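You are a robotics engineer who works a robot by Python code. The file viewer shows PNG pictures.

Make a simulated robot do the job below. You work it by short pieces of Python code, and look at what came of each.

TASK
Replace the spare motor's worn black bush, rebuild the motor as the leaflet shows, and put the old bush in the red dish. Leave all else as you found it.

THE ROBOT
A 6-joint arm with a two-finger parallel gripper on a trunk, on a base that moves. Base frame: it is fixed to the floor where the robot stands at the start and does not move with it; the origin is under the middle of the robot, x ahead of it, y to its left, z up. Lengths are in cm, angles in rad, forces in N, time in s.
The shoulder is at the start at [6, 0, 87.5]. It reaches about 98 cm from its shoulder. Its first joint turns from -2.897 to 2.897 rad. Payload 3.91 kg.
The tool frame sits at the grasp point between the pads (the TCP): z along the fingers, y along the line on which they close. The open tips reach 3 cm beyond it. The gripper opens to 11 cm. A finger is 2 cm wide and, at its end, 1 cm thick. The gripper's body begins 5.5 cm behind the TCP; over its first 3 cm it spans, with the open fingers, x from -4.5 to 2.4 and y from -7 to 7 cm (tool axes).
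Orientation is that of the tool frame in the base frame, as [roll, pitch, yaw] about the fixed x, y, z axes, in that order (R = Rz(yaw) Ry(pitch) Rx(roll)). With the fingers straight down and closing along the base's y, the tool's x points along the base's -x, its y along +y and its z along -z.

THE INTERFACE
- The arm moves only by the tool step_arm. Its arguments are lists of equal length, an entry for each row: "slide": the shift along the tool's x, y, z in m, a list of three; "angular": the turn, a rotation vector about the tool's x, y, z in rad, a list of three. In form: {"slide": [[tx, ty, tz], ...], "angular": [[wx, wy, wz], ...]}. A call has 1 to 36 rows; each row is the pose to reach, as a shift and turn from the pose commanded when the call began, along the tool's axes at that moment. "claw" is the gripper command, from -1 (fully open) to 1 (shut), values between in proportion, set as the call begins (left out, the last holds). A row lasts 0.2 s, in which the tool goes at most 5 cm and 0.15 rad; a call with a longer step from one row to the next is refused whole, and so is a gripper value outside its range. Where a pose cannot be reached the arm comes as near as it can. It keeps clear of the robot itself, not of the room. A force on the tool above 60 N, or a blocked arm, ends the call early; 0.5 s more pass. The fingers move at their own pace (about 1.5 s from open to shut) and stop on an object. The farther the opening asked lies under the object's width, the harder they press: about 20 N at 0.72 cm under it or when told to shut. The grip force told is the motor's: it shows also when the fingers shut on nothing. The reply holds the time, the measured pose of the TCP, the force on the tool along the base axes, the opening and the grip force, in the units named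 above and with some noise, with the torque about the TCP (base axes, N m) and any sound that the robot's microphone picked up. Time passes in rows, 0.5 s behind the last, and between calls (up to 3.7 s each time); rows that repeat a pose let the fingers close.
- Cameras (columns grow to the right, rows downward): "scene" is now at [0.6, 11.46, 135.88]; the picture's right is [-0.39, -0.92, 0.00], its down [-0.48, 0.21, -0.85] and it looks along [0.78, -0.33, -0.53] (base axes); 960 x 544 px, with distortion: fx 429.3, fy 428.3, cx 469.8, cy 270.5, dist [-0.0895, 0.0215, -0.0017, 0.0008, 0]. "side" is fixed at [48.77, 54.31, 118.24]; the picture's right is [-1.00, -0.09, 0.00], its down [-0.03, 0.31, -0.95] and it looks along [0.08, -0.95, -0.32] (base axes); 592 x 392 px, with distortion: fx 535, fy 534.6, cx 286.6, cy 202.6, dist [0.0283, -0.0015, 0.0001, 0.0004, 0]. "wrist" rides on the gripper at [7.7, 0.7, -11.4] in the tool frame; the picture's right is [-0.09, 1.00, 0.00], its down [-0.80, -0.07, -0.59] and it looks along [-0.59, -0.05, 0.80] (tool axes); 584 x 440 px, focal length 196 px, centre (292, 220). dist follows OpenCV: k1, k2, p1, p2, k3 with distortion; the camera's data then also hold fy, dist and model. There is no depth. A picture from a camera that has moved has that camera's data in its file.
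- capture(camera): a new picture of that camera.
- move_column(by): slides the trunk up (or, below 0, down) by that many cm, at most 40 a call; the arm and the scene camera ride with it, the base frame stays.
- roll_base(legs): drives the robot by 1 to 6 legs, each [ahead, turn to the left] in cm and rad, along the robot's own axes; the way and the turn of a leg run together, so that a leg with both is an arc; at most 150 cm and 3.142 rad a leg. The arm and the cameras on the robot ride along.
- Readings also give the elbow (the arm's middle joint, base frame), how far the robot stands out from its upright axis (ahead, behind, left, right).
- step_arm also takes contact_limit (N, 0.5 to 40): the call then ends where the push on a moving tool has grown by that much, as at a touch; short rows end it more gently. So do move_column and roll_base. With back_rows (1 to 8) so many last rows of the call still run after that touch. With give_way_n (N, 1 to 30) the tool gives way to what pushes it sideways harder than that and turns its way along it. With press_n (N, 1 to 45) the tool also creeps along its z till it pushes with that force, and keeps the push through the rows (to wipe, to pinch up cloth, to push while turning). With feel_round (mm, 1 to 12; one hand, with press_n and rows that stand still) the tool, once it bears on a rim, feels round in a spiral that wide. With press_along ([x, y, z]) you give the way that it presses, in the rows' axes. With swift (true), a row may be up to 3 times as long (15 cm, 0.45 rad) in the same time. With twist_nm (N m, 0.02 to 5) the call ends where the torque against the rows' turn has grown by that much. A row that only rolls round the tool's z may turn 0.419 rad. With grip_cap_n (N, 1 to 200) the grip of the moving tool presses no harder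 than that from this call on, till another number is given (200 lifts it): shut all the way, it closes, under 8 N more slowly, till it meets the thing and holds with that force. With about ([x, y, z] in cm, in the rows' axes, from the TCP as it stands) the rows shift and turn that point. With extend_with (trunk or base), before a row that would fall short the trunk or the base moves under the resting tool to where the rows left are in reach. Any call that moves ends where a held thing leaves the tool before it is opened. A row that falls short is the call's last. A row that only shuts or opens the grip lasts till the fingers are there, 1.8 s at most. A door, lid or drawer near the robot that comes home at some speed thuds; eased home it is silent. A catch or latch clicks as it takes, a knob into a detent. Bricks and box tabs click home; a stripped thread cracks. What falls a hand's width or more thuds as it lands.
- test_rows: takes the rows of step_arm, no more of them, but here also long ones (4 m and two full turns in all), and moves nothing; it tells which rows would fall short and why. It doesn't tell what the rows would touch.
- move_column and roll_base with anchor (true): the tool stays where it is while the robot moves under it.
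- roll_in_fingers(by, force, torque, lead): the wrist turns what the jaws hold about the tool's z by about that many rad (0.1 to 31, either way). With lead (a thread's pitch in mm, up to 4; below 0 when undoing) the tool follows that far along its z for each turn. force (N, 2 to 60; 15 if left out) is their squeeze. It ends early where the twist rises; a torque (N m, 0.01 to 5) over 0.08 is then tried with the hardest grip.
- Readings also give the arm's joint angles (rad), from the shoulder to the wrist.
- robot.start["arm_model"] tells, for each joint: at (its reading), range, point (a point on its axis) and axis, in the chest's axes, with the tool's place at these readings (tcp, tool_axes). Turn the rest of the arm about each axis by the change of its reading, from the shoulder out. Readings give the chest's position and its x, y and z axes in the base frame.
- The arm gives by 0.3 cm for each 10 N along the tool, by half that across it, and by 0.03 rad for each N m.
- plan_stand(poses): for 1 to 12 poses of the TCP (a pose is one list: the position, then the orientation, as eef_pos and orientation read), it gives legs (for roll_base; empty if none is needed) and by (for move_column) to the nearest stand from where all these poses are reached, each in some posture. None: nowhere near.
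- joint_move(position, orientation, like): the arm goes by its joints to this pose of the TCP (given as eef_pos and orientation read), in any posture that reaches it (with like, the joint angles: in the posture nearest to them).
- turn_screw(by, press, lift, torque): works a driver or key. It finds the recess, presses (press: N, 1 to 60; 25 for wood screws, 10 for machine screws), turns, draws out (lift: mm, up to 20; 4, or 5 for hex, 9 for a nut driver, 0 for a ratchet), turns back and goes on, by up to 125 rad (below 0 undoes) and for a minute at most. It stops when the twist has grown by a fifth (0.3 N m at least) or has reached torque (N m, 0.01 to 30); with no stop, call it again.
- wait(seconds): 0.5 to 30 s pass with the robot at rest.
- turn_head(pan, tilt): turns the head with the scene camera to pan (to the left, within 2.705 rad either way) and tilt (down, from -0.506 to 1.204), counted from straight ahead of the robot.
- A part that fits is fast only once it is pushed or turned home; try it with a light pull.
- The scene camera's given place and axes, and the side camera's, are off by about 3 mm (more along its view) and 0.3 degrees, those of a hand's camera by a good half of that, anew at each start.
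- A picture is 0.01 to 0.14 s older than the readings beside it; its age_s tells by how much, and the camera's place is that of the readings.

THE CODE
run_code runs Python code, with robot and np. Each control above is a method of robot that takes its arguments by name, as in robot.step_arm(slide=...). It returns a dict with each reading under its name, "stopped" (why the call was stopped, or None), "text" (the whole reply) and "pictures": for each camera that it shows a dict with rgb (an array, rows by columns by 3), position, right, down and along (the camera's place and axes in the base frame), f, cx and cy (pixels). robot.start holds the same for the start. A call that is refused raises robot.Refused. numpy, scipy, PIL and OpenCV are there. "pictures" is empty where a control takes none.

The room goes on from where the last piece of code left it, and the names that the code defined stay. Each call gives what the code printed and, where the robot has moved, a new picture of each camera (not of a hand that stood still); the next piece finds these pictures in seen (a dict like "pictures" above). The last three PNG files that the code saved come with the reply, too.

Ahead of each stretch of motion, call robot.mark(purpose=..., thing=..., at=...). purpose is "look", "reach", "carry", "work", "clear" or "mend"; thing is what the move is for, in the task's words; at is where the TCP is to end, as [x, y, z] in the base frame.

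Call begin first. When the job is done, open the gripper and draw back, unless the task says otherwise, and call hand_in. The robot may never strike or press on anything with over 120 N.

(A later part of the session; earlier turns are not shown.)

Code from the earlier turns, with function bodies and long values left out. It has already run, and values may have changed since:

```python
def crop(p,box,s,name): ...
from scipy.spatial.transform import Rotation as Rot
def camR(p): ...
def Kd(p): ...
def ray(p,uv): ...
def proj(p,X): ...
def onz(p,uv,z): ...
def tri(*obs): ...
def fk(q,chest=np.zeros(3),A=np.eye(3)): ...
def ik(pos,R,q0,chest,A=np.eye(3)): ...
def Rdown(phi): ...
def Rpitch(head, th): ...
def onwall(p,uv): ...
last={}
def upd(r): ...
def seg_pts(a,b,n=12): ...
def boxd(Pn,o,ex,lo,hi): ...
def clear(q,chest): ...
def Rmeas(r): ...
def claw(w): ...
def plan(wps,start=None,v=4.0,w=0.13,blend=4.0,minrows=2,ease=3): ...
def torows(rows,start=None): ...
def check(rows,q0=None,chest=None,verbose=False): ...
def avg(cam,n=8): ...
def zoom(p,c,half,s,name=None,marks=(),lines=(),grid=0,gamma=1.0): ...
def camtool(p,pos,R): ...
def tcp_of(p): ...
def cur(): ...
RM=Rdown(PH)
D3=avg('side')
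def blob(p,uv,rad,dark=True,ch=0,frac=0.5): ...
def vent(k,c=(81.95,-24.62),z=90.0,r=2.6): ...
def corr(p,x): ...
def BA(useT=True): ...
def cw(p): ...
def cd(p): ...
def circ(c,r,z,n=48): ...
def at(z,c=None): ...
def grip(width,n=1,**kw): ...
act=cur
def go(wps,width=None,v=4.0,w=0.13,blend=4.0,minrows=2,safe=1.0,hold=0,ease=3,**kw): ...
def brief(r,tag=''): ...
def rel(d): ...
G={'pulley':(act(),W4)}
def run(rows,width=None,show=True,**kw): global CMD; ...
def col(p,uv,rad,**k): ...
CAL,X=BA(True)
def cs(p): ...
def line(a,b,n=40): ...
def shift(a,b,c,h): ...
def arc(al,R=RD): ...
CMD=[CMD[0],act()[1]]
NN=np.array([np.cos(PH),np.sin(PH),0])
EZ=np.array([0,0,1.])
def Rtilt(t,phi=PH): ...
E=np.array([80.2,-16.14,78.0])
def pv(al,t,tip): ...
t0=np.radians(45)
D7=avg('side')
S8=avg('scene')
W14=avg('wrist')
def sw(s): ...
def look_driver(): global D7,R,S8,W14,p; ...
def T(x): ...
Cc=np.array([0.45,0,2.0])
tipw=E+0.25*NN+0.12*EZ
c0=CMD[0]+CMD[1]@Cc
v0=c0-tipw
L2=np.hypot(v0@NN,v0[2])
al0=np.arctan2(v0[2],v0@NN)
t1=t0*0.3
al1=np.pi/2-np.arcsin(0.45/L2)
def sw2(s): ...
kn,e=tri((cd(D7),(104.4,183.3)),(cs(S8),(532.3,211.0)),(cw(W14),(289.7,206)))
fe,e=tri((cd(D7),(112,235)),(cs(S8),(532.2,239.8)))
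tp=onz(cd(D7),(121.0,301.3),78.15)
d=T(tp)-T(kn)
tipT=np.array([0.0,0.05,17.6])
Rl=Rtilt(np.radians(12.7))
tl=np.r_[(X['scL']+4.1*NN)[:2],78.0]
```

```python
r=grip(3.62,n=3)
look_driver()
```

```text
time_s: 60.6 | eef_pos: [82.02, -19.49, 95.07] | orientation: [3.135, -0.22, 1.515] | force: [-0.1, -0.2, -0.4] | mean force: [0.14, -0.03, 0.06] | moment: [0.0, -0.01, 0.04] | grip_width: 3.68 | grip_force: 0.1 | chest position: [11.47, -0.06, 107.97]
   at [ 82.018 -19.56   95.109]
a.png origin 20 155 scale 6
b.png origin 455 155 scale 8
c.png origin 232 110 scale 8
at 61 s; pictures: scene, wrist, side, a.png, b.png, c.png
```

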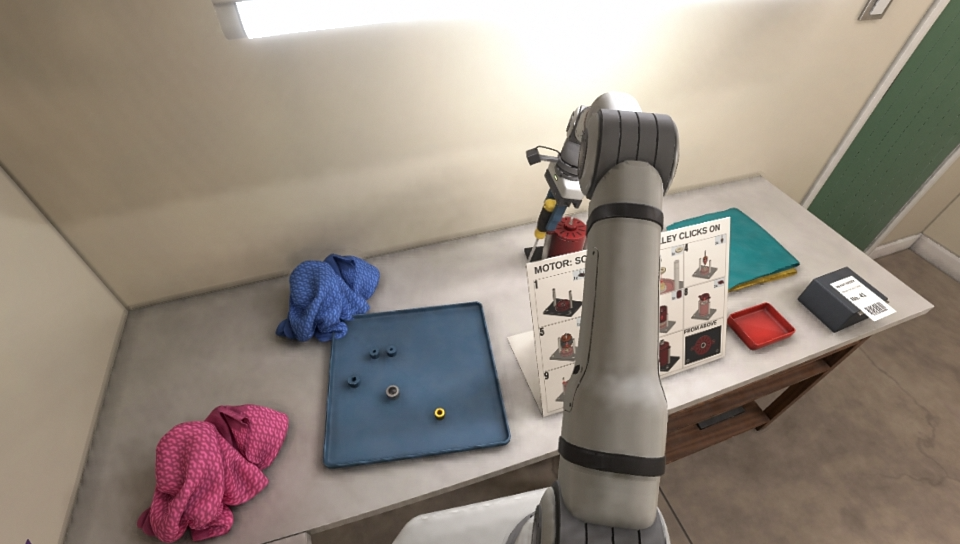

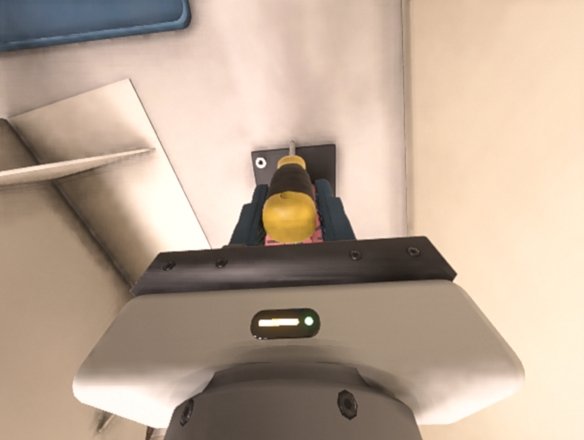

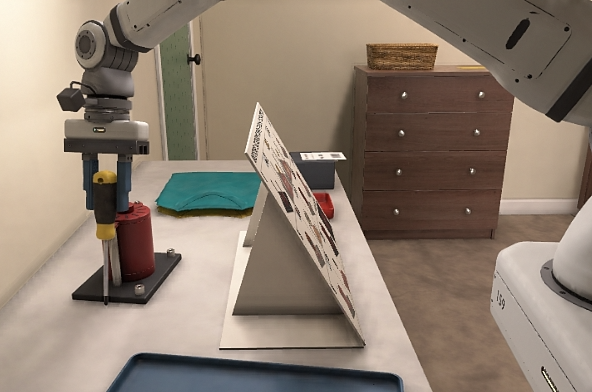

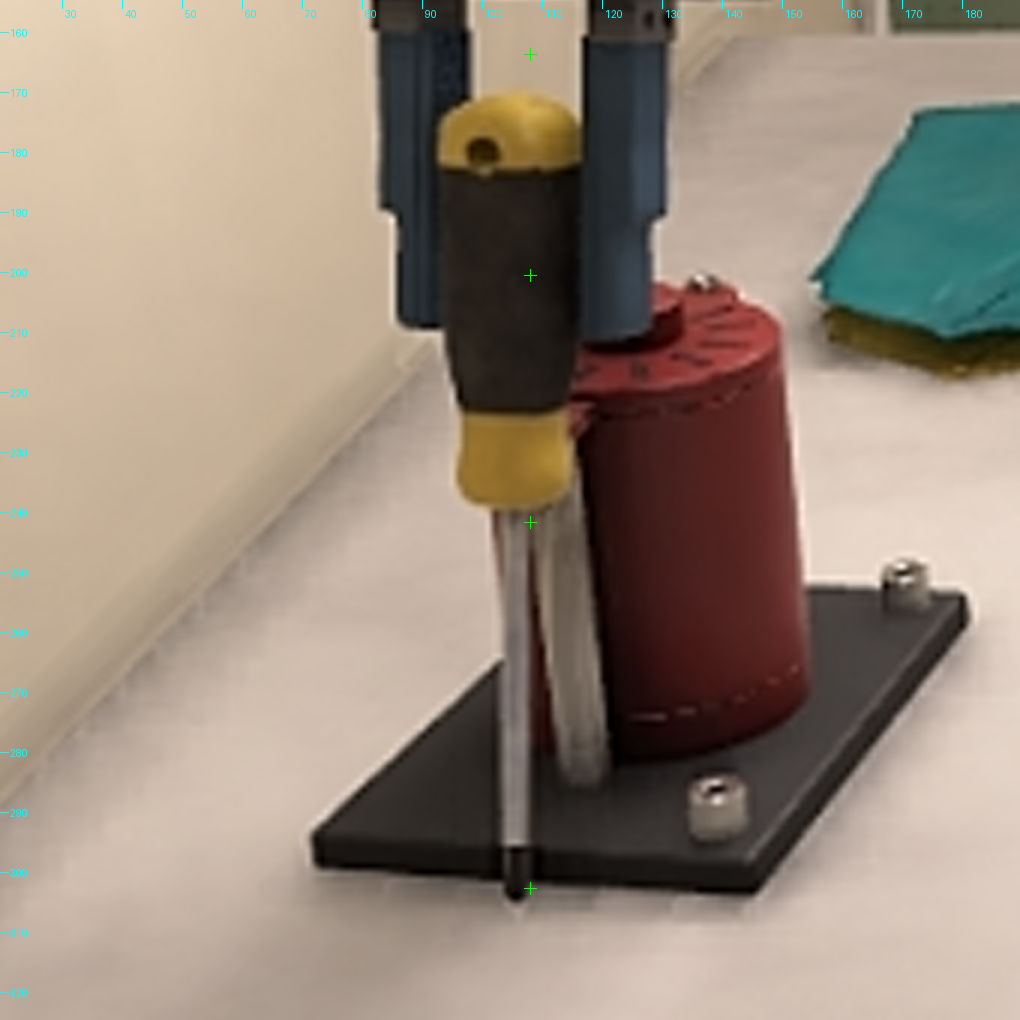

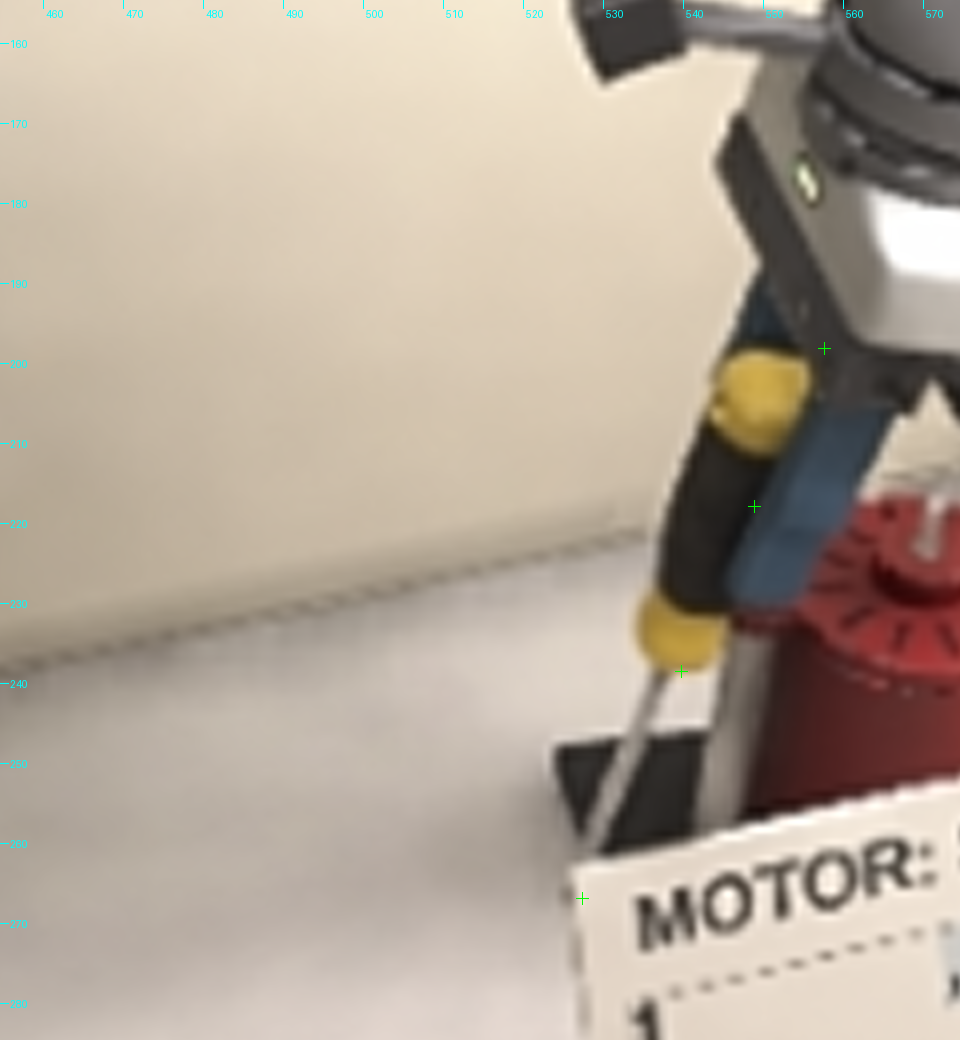

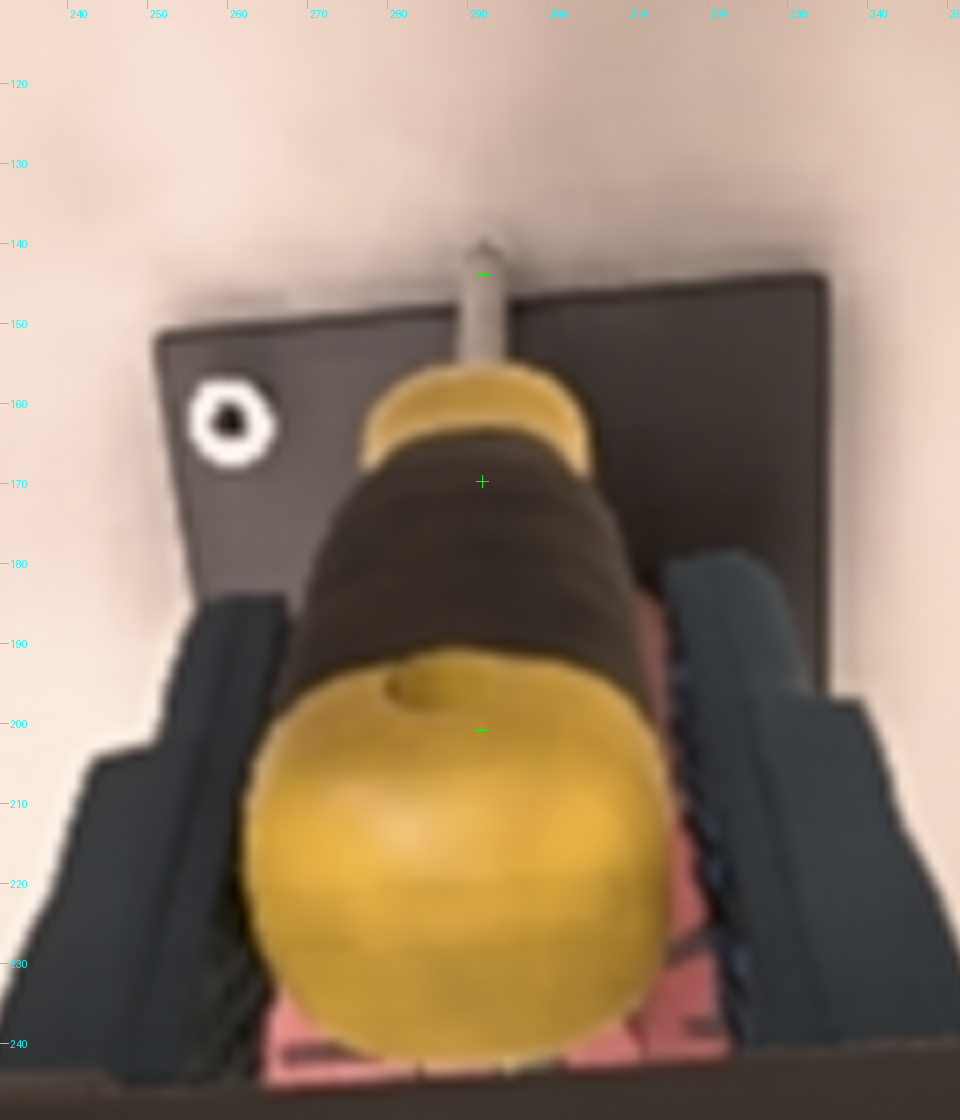

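```python
p,R=act()
kn,e=tri((cd(D7),(104.6,178.0)),(cs(S8),(550.0,204.8)),(cw(W14),(289.0,216.8)));print('knob',kn,e,T(kn))
fe,e=tri((cd(D7),(105.2,231)),(cs(S8),(539.8,233.2)));print('ferrule',fe,e,T(fe))
tp,e=tri((cd(D7),(105.6,304.3)),(cw(W14),(292,141.5)));print('tip',tp,e,T(tp),np.linalg.norm(tp-kn))
print('knob by wrist only, at tool z -1.75:',T(cw(W14)['position']+ray(cw(W14),(289,216.8))[1]*((-1.75-T(cw(W14)['position'])[2])/(R.T@ray(cw(W14),(289,216.8))[1])[2])))
d=tp-kn;d/=np.linalg.norm(d);print(d,np.degrees(np.arcsin(d@NN)))
```

```text
knob [ 82.029 -18.915  96.993] [0.07, 0.06, 0.07] [ 1.04  -0.016 -1.699]
ferrule [ 82.248 -17.623  89.025] [0.09, 0.09] [0.577 0.092 6.362]
tip [ 82.437 -15.442  78.064] [0.09, 0.09] [ 0.328  0.108 17.537] 19.249269301403313
knob by wrist only, at tool z -1.75: [ 1.025 -0.073 -1.75 ]
[ 0.021  0.18  -0.983] 10.446128867013655
at 61 s; pictures: none, as the robot has not moved
```

```python
a_=np.array([1.035,0,-1.72]);b_=np.array([0.33,0,17.54]);dz=(b_-a_)/np.linalg.norm(b_-a_)
dR=Rot.from_rotvec([0,np.arctan2(dz[0],dz[2]),0]).as_matrix();dp=b_-16.3*dz
r=go([(CMD[0]+CMD[1]@dp,CMD[1]@dR)],v=0.6,w=0.04,ease=2)
r=grip(0)
look_driver()
```

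```text
{'leaflet': 10.3, 'lamp': 8.1, 'shelf': 13.2, 'wall': 4.6, 'err': 0.0, 'dq': 0.01, 'q4max': 1.16, 'q7': (1.17, 1.21), 'n': 5}
 time_s: 62.0 | eef_pos: [82.31, -18.4, 94.14] | orientation: [-3.138, -0.185, 1.514] | force: [0.1, 0.3, 0.0] | moment: [-0.03, 0.02, -0.01] | grip_width: 3.68 | grip_force: 0.0 | chest position: [11.46, -0.07, 107.97]
   act [ 82.31  -18.233  94.158] act-cmd [ 0.003 -0.022  0.087] [-0.001  0.    -0.001]
 time_s: 62.6 | eef_pos: [82.33, -18.4, 94.1] | orientation: [-3.138, -0.187, 1.514] | force: [0.4, -0.6, 1.3] | mean force: [-0.2, -0.17, 0.17] | moment: [0.02, -0.01, 0.01] | grip_width: 3.17 | grip_force: 19.8 | chest position: [11.46, -0.06, 107.97]
   at [ 82.331 -18.23   94.118]
a.png origin 20 155 scale 6
b.png origin 455 155 scale 8
c.png origin 232 110 scale 8
at 63 s; pictures: scene, wrist, side, a.png, b.png, c.png
```

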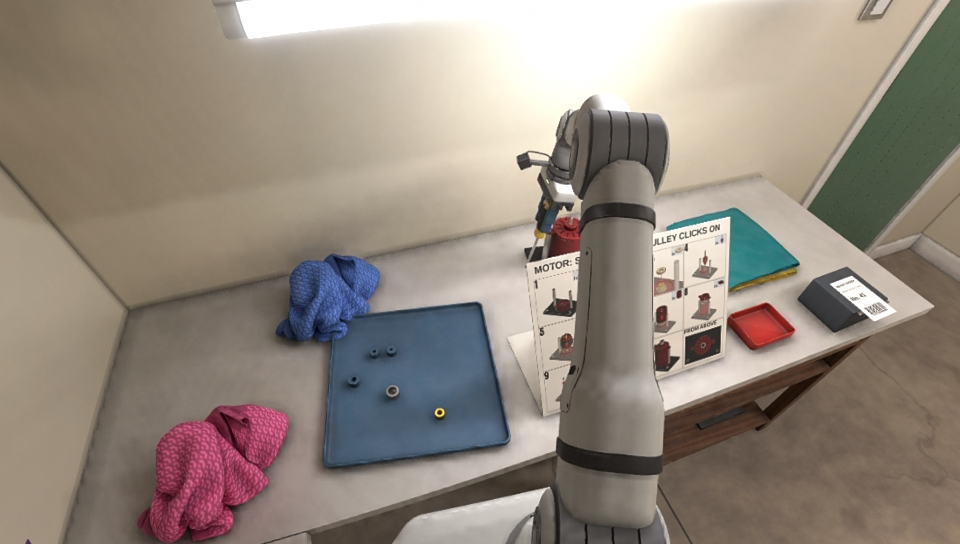

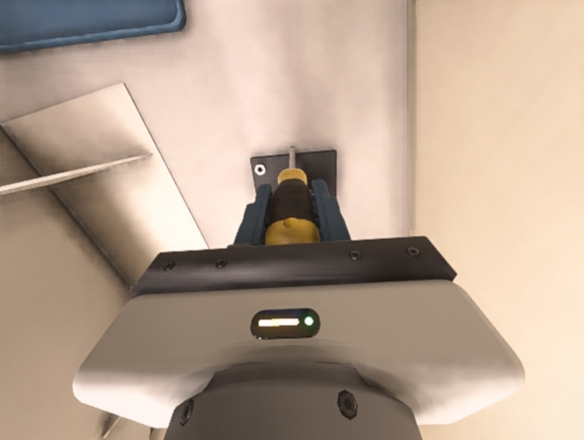

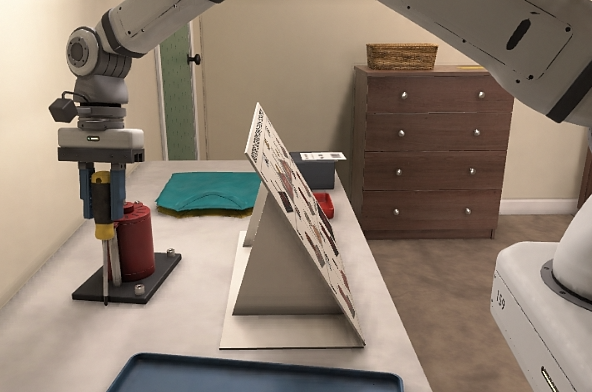

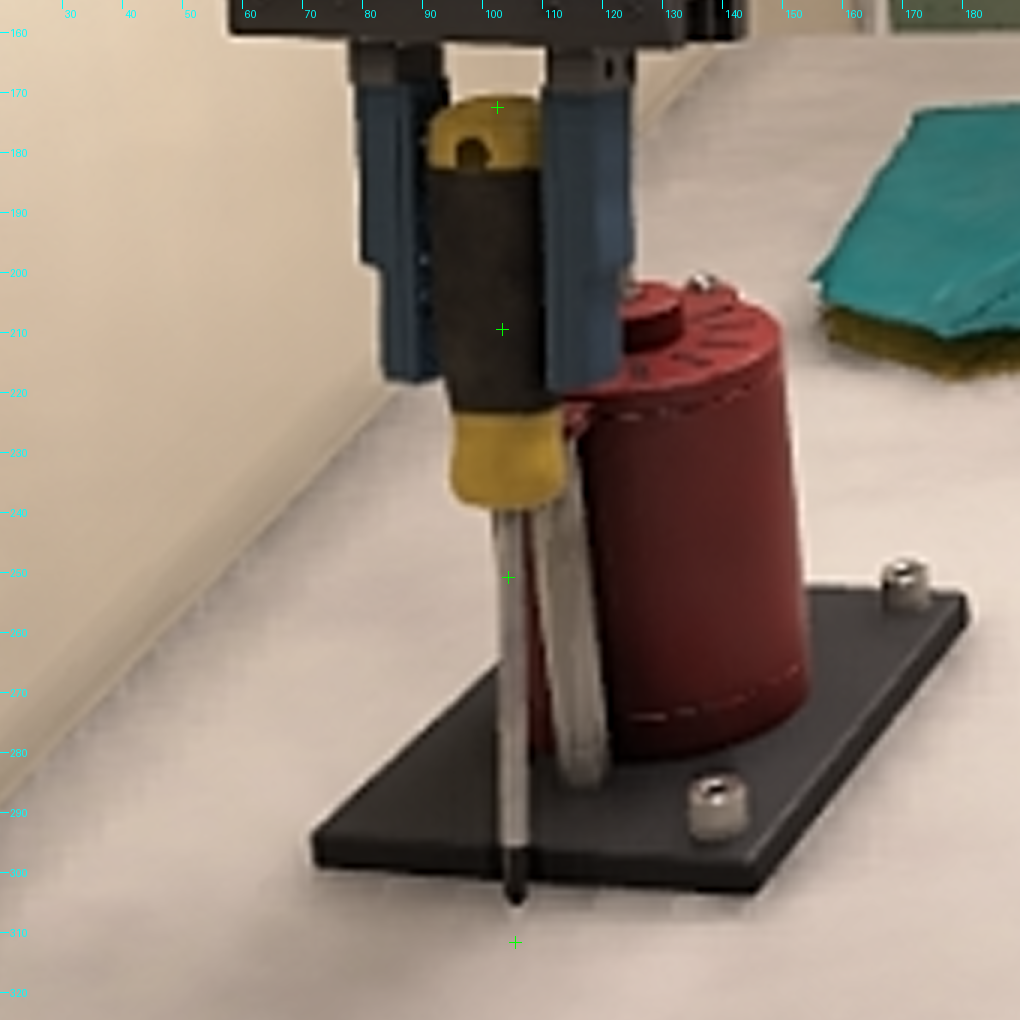

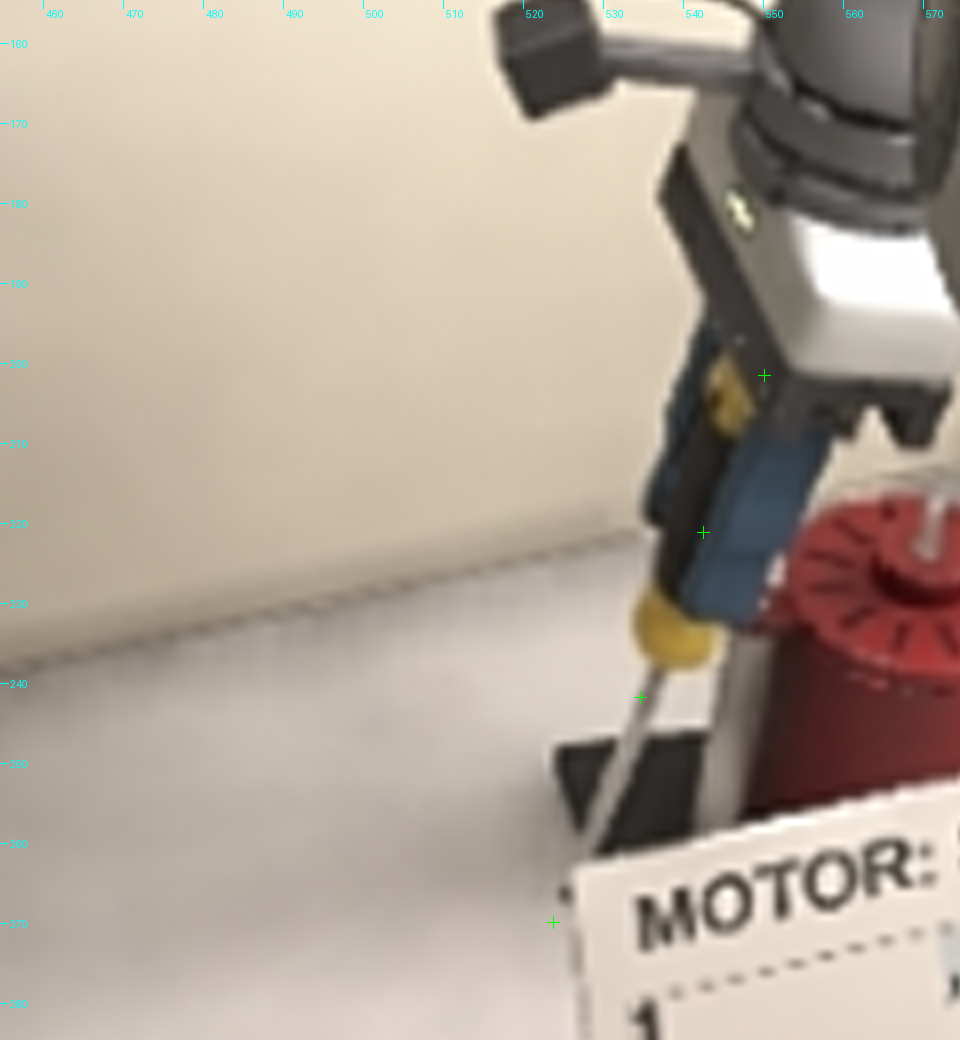

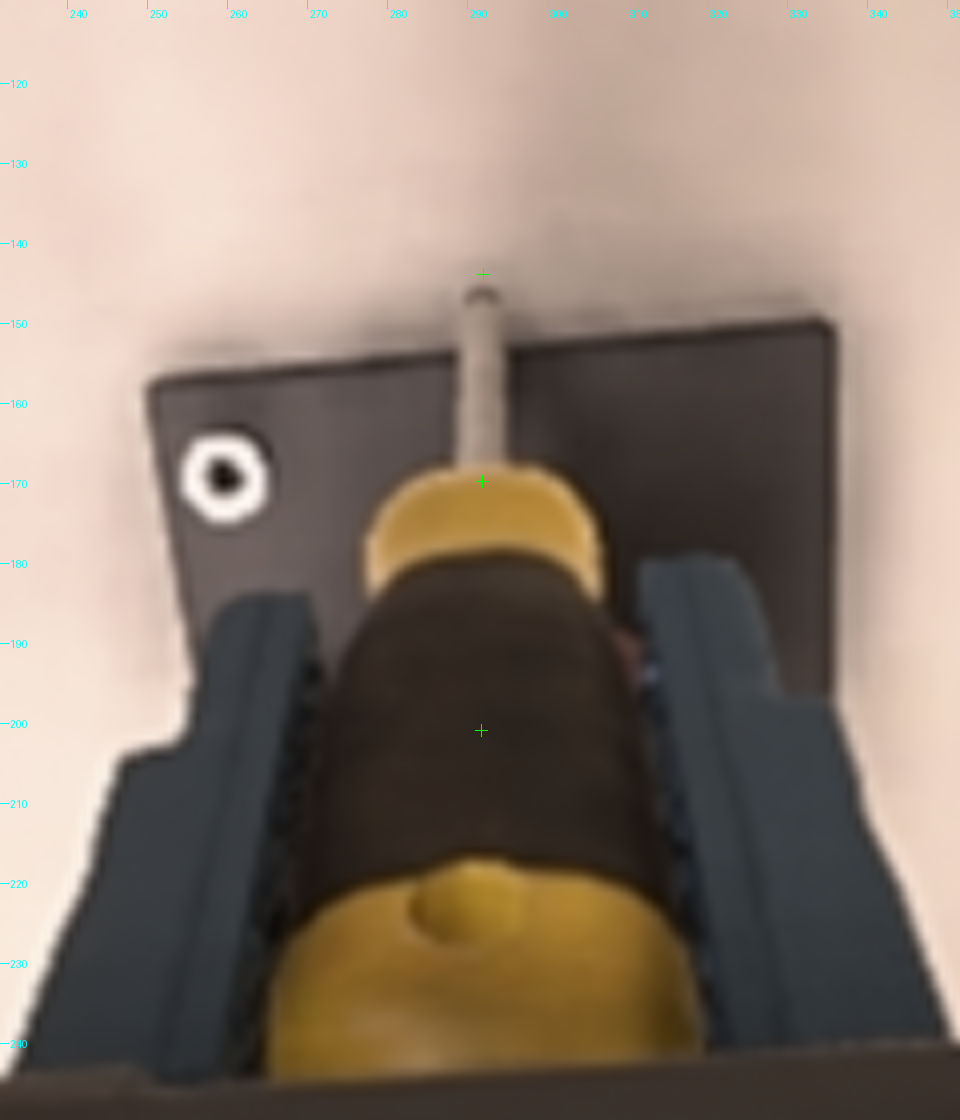

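```python
G['driver_aligned']=(act(),W14,list(CMD))
LT=16.35;SL=X['scL'].copy();SR=X['scR'].copy()
def tipat(t,R_): return (np.array(t,float)-LT*R_[:,2],R_)
robot.mark(purpose='carry',thing='screwdriver to the near screw',at=(SL+[0,0,0.8+LT]).tolist())
r=go([tipat([82.47,-15.4,81],Rtilt(0.12)),tipat([82.42,-16.6,91.4],RM),tipat(SL+[0,0,0.85],RM)],v=2.5,blend=2)
def look_tip(c):
    global D7,W14,p,R
    D7=avg('side');W14=avg('wrist');p,R=act();t=p+LT*R[:,2]
    zoom(D7,proj(cd(D7),c+[0,0,0.5]),20,22,'a.png',grid=5,marks=proj(cd(D7),[c,t]))
    zoom(W14,(292,150),25,18,'b.png',grid=5,marks=proj(cw(W14),[c,t]))
    print('tip by pose',t,'off',t-c)
look_tip(SL)
```

```text
{'leaflet': 10.5, 'lamp': 4.0, 'shelf': 10.1, 'wall': 4.1, 'err': 0.0, 'dq': 0.04, 'q4max': 1.17, 'q7': (1.22, 1.37), 'n': 10}
 time_s: 65.1 | eef_pos: [82.1, -19.73, 106.78] | orientation: [-3.14, 0.0, 1.515] | force: [0.0, 0.4, -0.9] | moment: [-0.04, -0.02, -0.01] | grip_width: 3.17 | grip_force: 20.3 | chest position: [11.48, -0.06, 107.97]
   act [ 82.186 -19.682 106.734] act-cmd [-0.095 -0.061 -0.259] [-0.     0.003  0.001]
a.png origin 90 199 scale 22
b.png origin 267 125 scale 18
tip by pose [ 82.14  -19.685  90.385] off [-0.141 -0.064  0.591]
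at 65 s; pictures: scene, wrist, side, a.png, b.png
```

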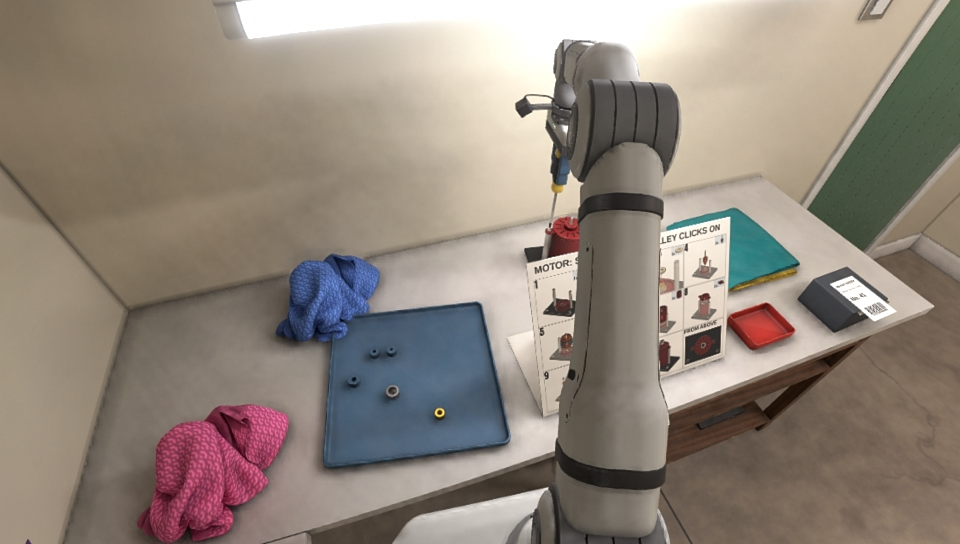

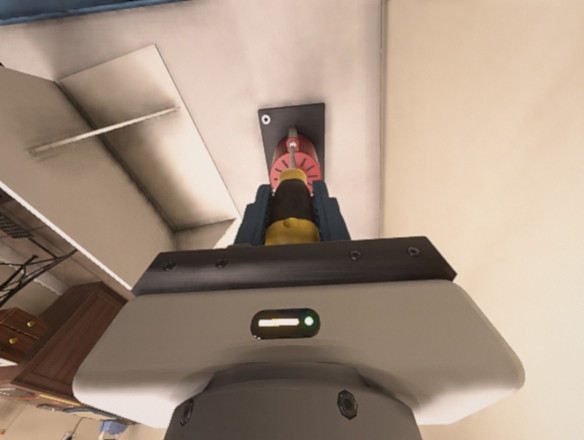

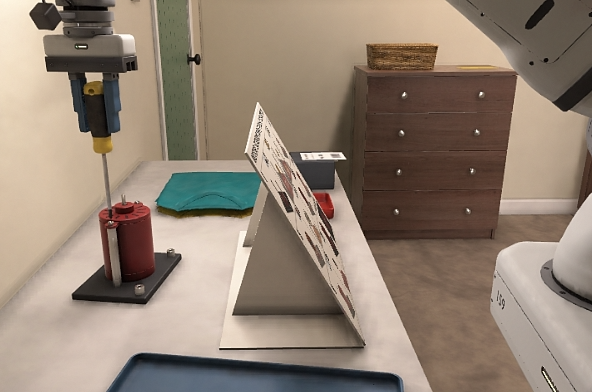

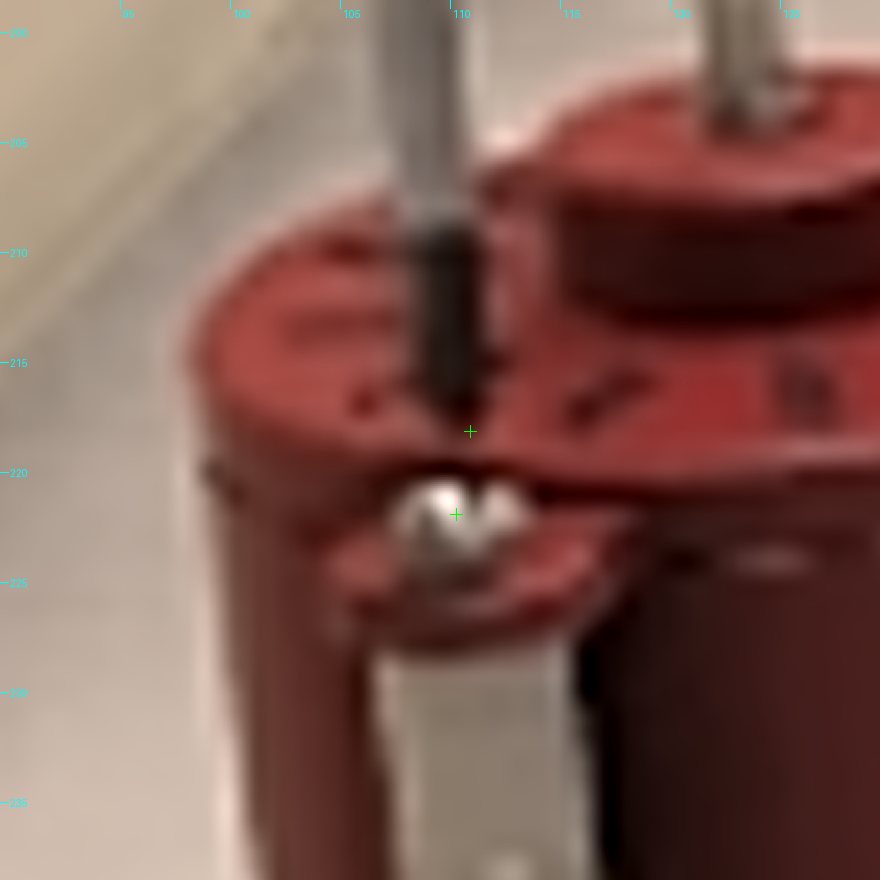

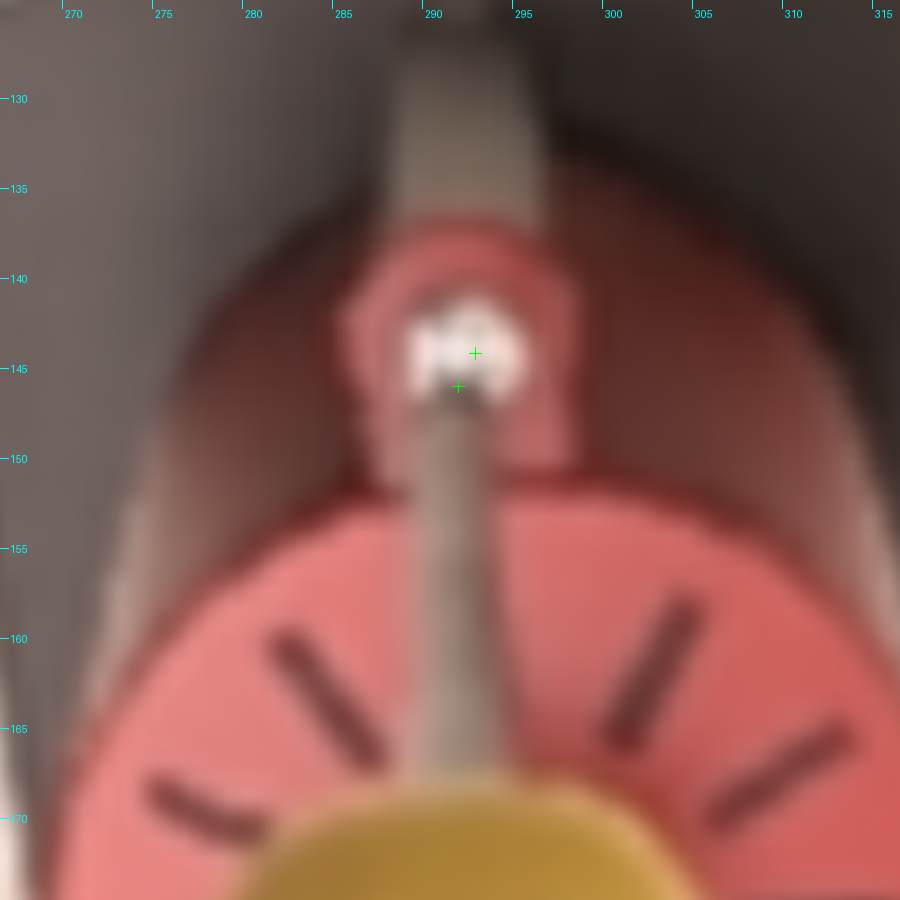

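```python
robot.mark(purpose='work',thing='undo the near screw',at=(SL+[0,0,LT]).tolist())
r=upd(robot.turn_screw(by=-12.6,press=10,lift=4));print(r['text'])
look_tip(SL)
```

```text
time_s: 120.6
eef_pos: [82.35, -19.69, 106.68]
orientation: [3.139, 0.001, -1.122]
force: [-1.0, 0.5, 0.0]
moment: [-0.02, -0.02, 0.01]
grip_width: 3.17
grip_force: 19.7
joint angles: [0.295, 0.791, 0.0, 1.049, -0.002, 1.304, -2.313]
elbow: [47.04, -9.1, 133.52]
trunk travel left (down, up): [-50.4, 10.6]
robot x, y, heading: [11.35, -0.15, -0.001]
stands out: [77.0, 26.0, 26.3, 29.6]
chest position: [11.47, -0.06, 107.97]
chest axes: [[1.0, -0.0001, -0.0002], [0.0001, 1.0, 0.0], [0.0002, 0.0, 1.0]]
head pan, tilt: [-0.201, 0.799]
turned: -6.859
a.png origin 90 199 scale 22
b.png origin 267 125 scale 18
tip by pose [ 82.236 -19.716  90.353] off [-0.045 -0.095  0.56 ]
at 121 s; pictures: scene, wrist, side, a.png, b.png
```

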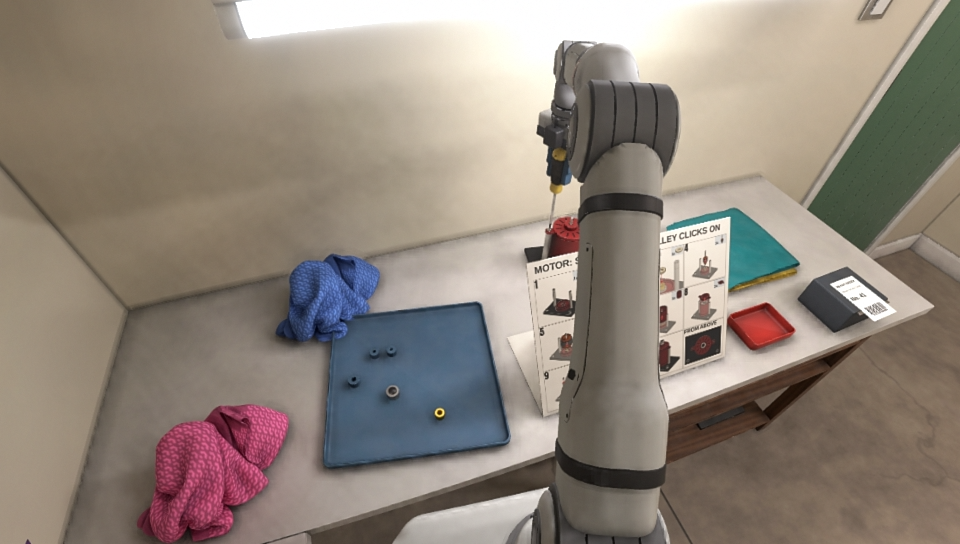

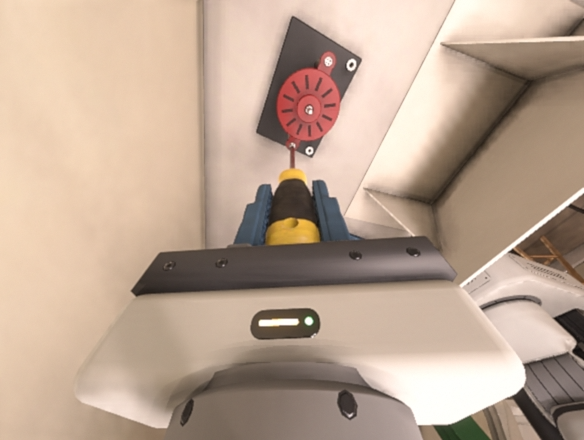

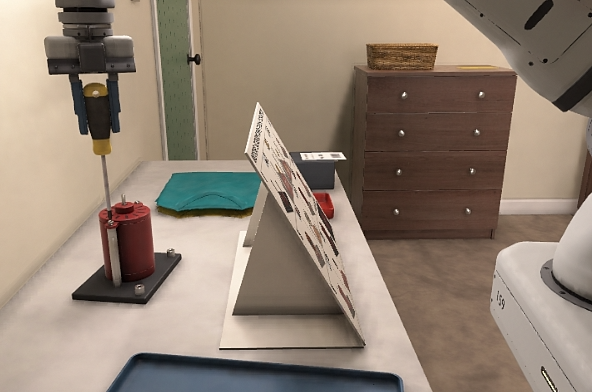

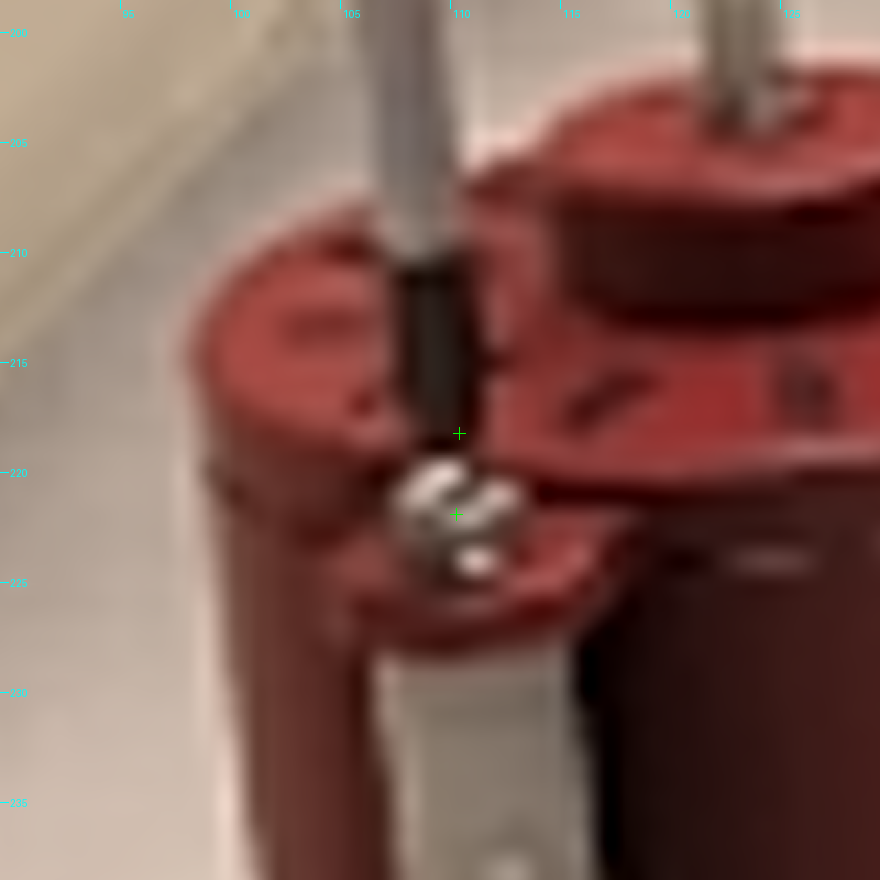

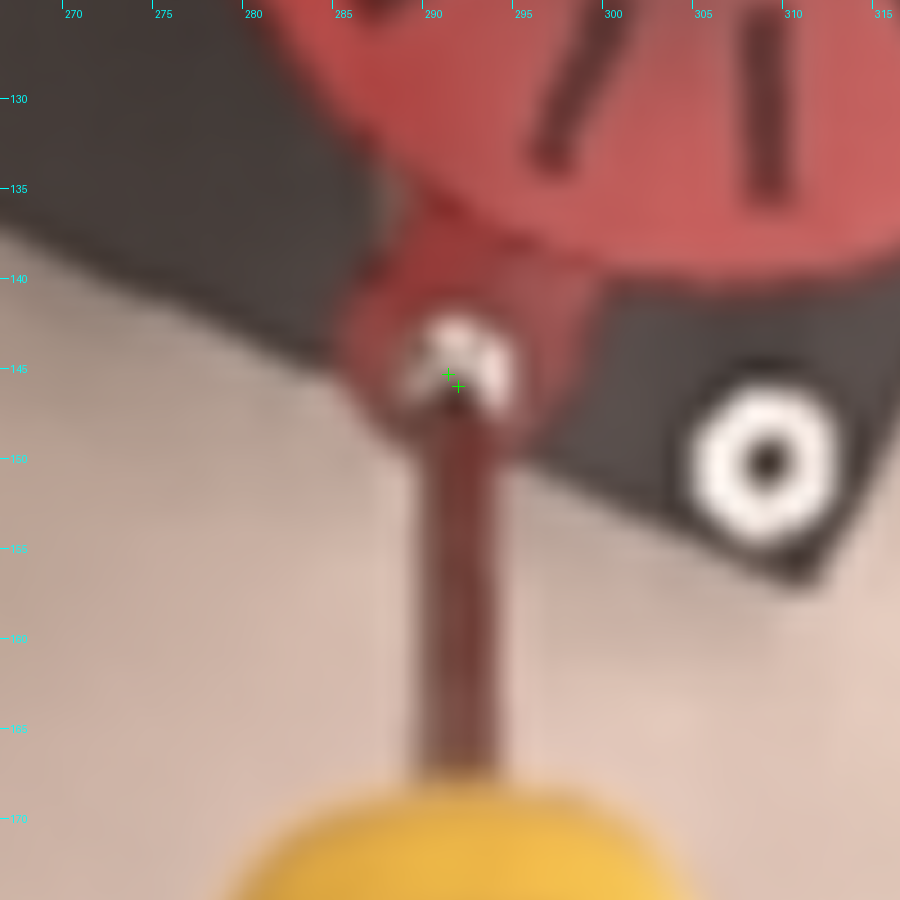

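```python
r=upd(robot.turn_screw(by=-25,press=10,lift=4));brief(r)
look_tip(SL)
```

```text
time_s: 170.7 | eef_pos: [81.94, -19.52, 107.34] | orientation: [-3.141, -0.009, -1.34] | force: [-0.5, -0.5, -0.8] | moment: [0.03, -0.01, 0.01] | grip_width: 3.17 | grip_force: 20.2 | chest position: [11.47, -0.06, 107.97] | turned: -14.102
a.png origin 90 199 scale 22
b.png origin 267 125 scale 18
tip by pose [ 82.082 -19.727  91.085] off [-0.199 -0.106  1.292]
at 171 s; pictures: scene, wrist, side, a.png, b.png
```

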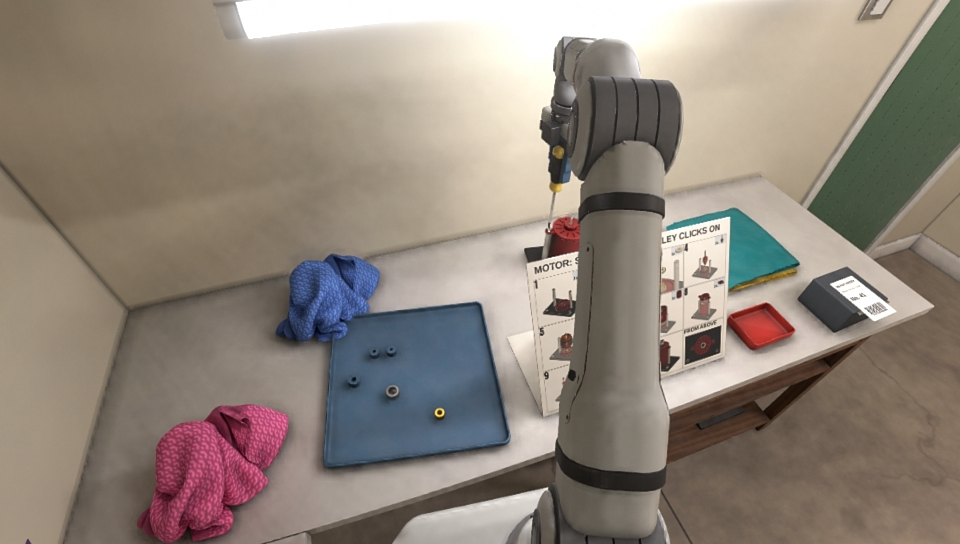

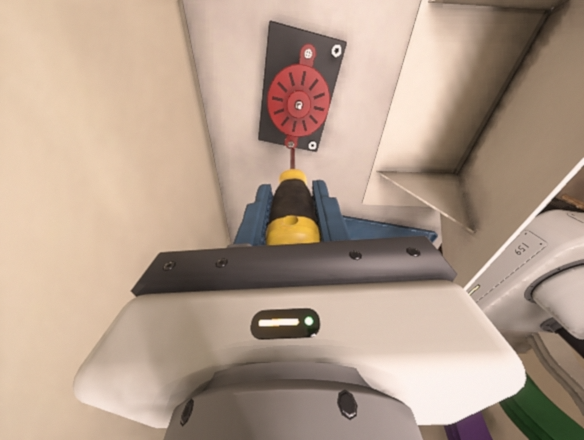

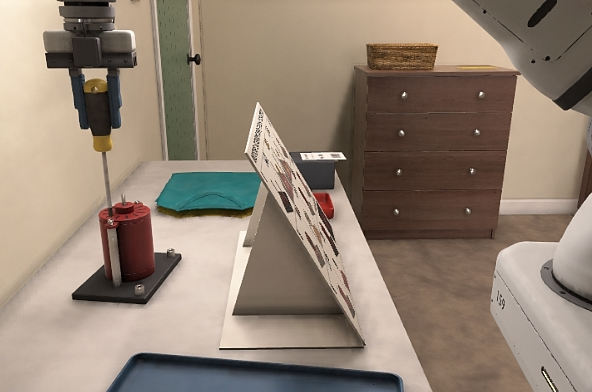

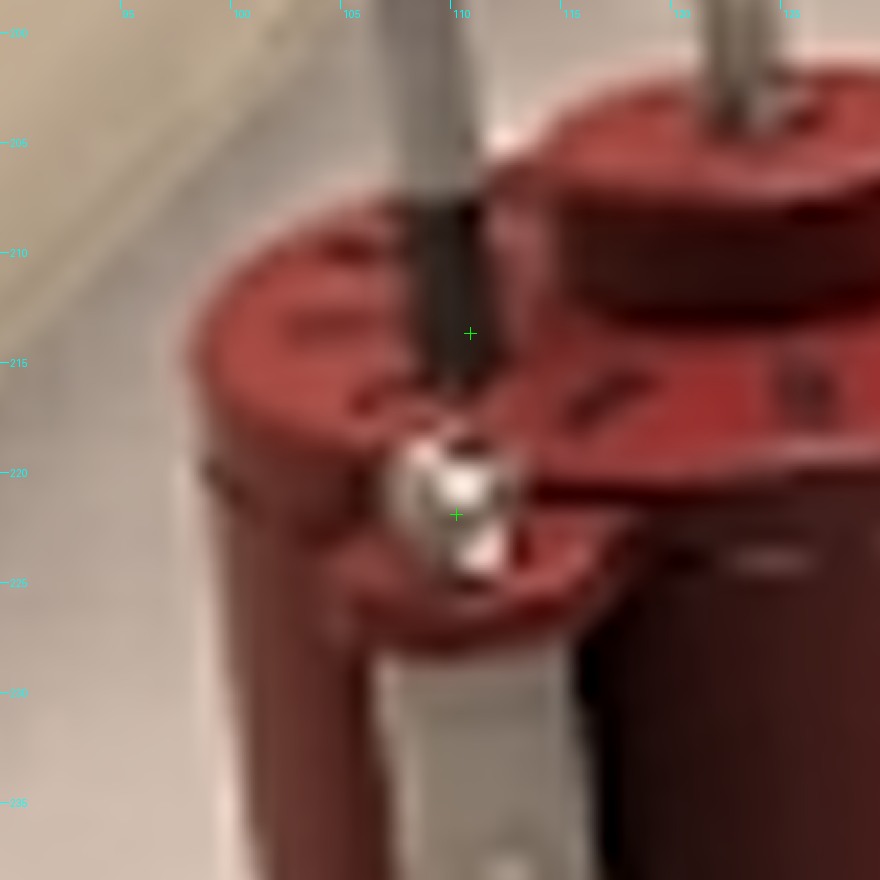

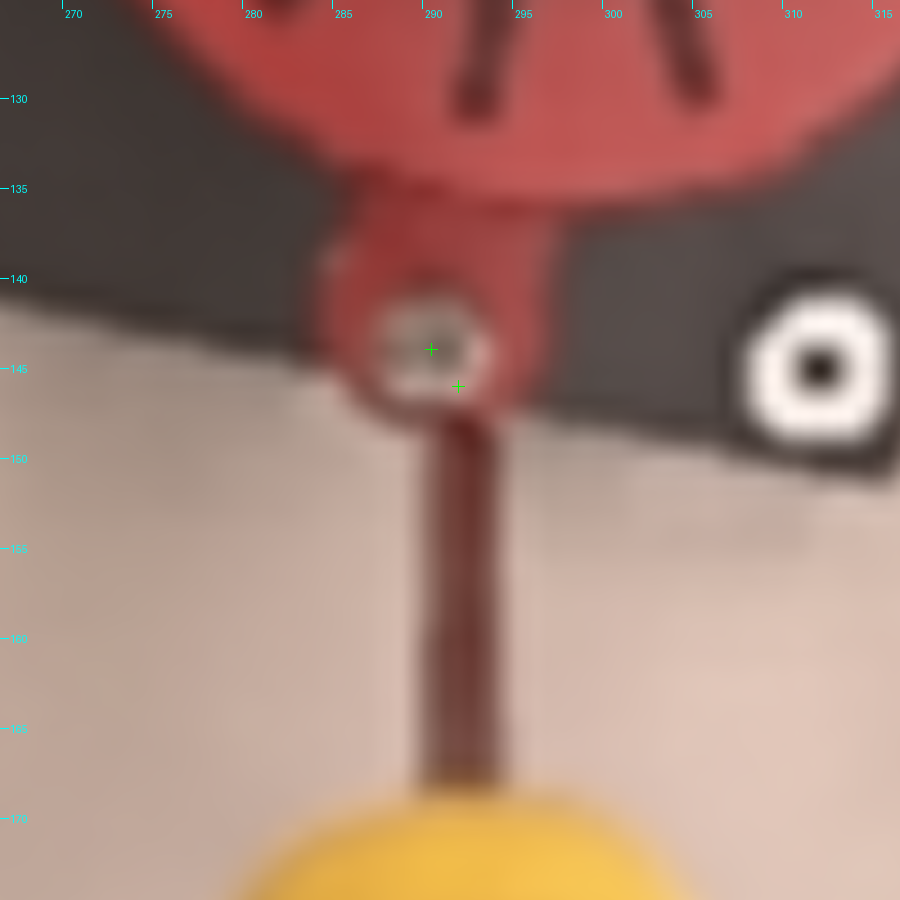

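```python
def resync():
    global CMD
    p,R=act();CMD=[(p+np.array(last['eef_pos']))/2,R]
def phi_of(R_): return np.arctan2(R_[1,0],R_[0,0])
resync();tipT=np.array([-0.25,0,16.35]);Rv=Rdown(phi_of(CMD[1]))
r=go([(SL+[0,0,0.25+0.55]-Rv@tipT,Rv)],v=0.5,ease=1)
look_tip(SL+[0,0,0.25])
```

```text
{'leaflet': 14.7, 'lamp': 4.2, 'shelf': 10.3, 'wall': 4.4, 'err': 0.0, 'dq': 0.01, 'q4max': 1.06, 'q7': (-2.1, -2.09), 'n': 3}
 time_s: 171.7 | eef_pos: [82.54, -19.95, 107.01] | orientation: [3.139, 0.004, -1.339] | force: [0.4, 0.3, -1.6] | moment: [-0.02, -0.02, 0.01] | grip_width: 3.17 | grip_force: 20.2 | chest position: [11.52, 0.01, 107.88]
   act [ 82.541 -20.011 106.832] act-cmd [ 0.202 -0.146 -0.112] [ 0.001  0.004 -0.   ]
a.png origin 90 197 scale 22
b.png origin 267 125 scale 18
tip by pose [ 82.475 -19.996  90.482] off [ 0.194 -0.374  0.438]
at 172 s; pictures: scene, wrist, side, a.png, b.png
```

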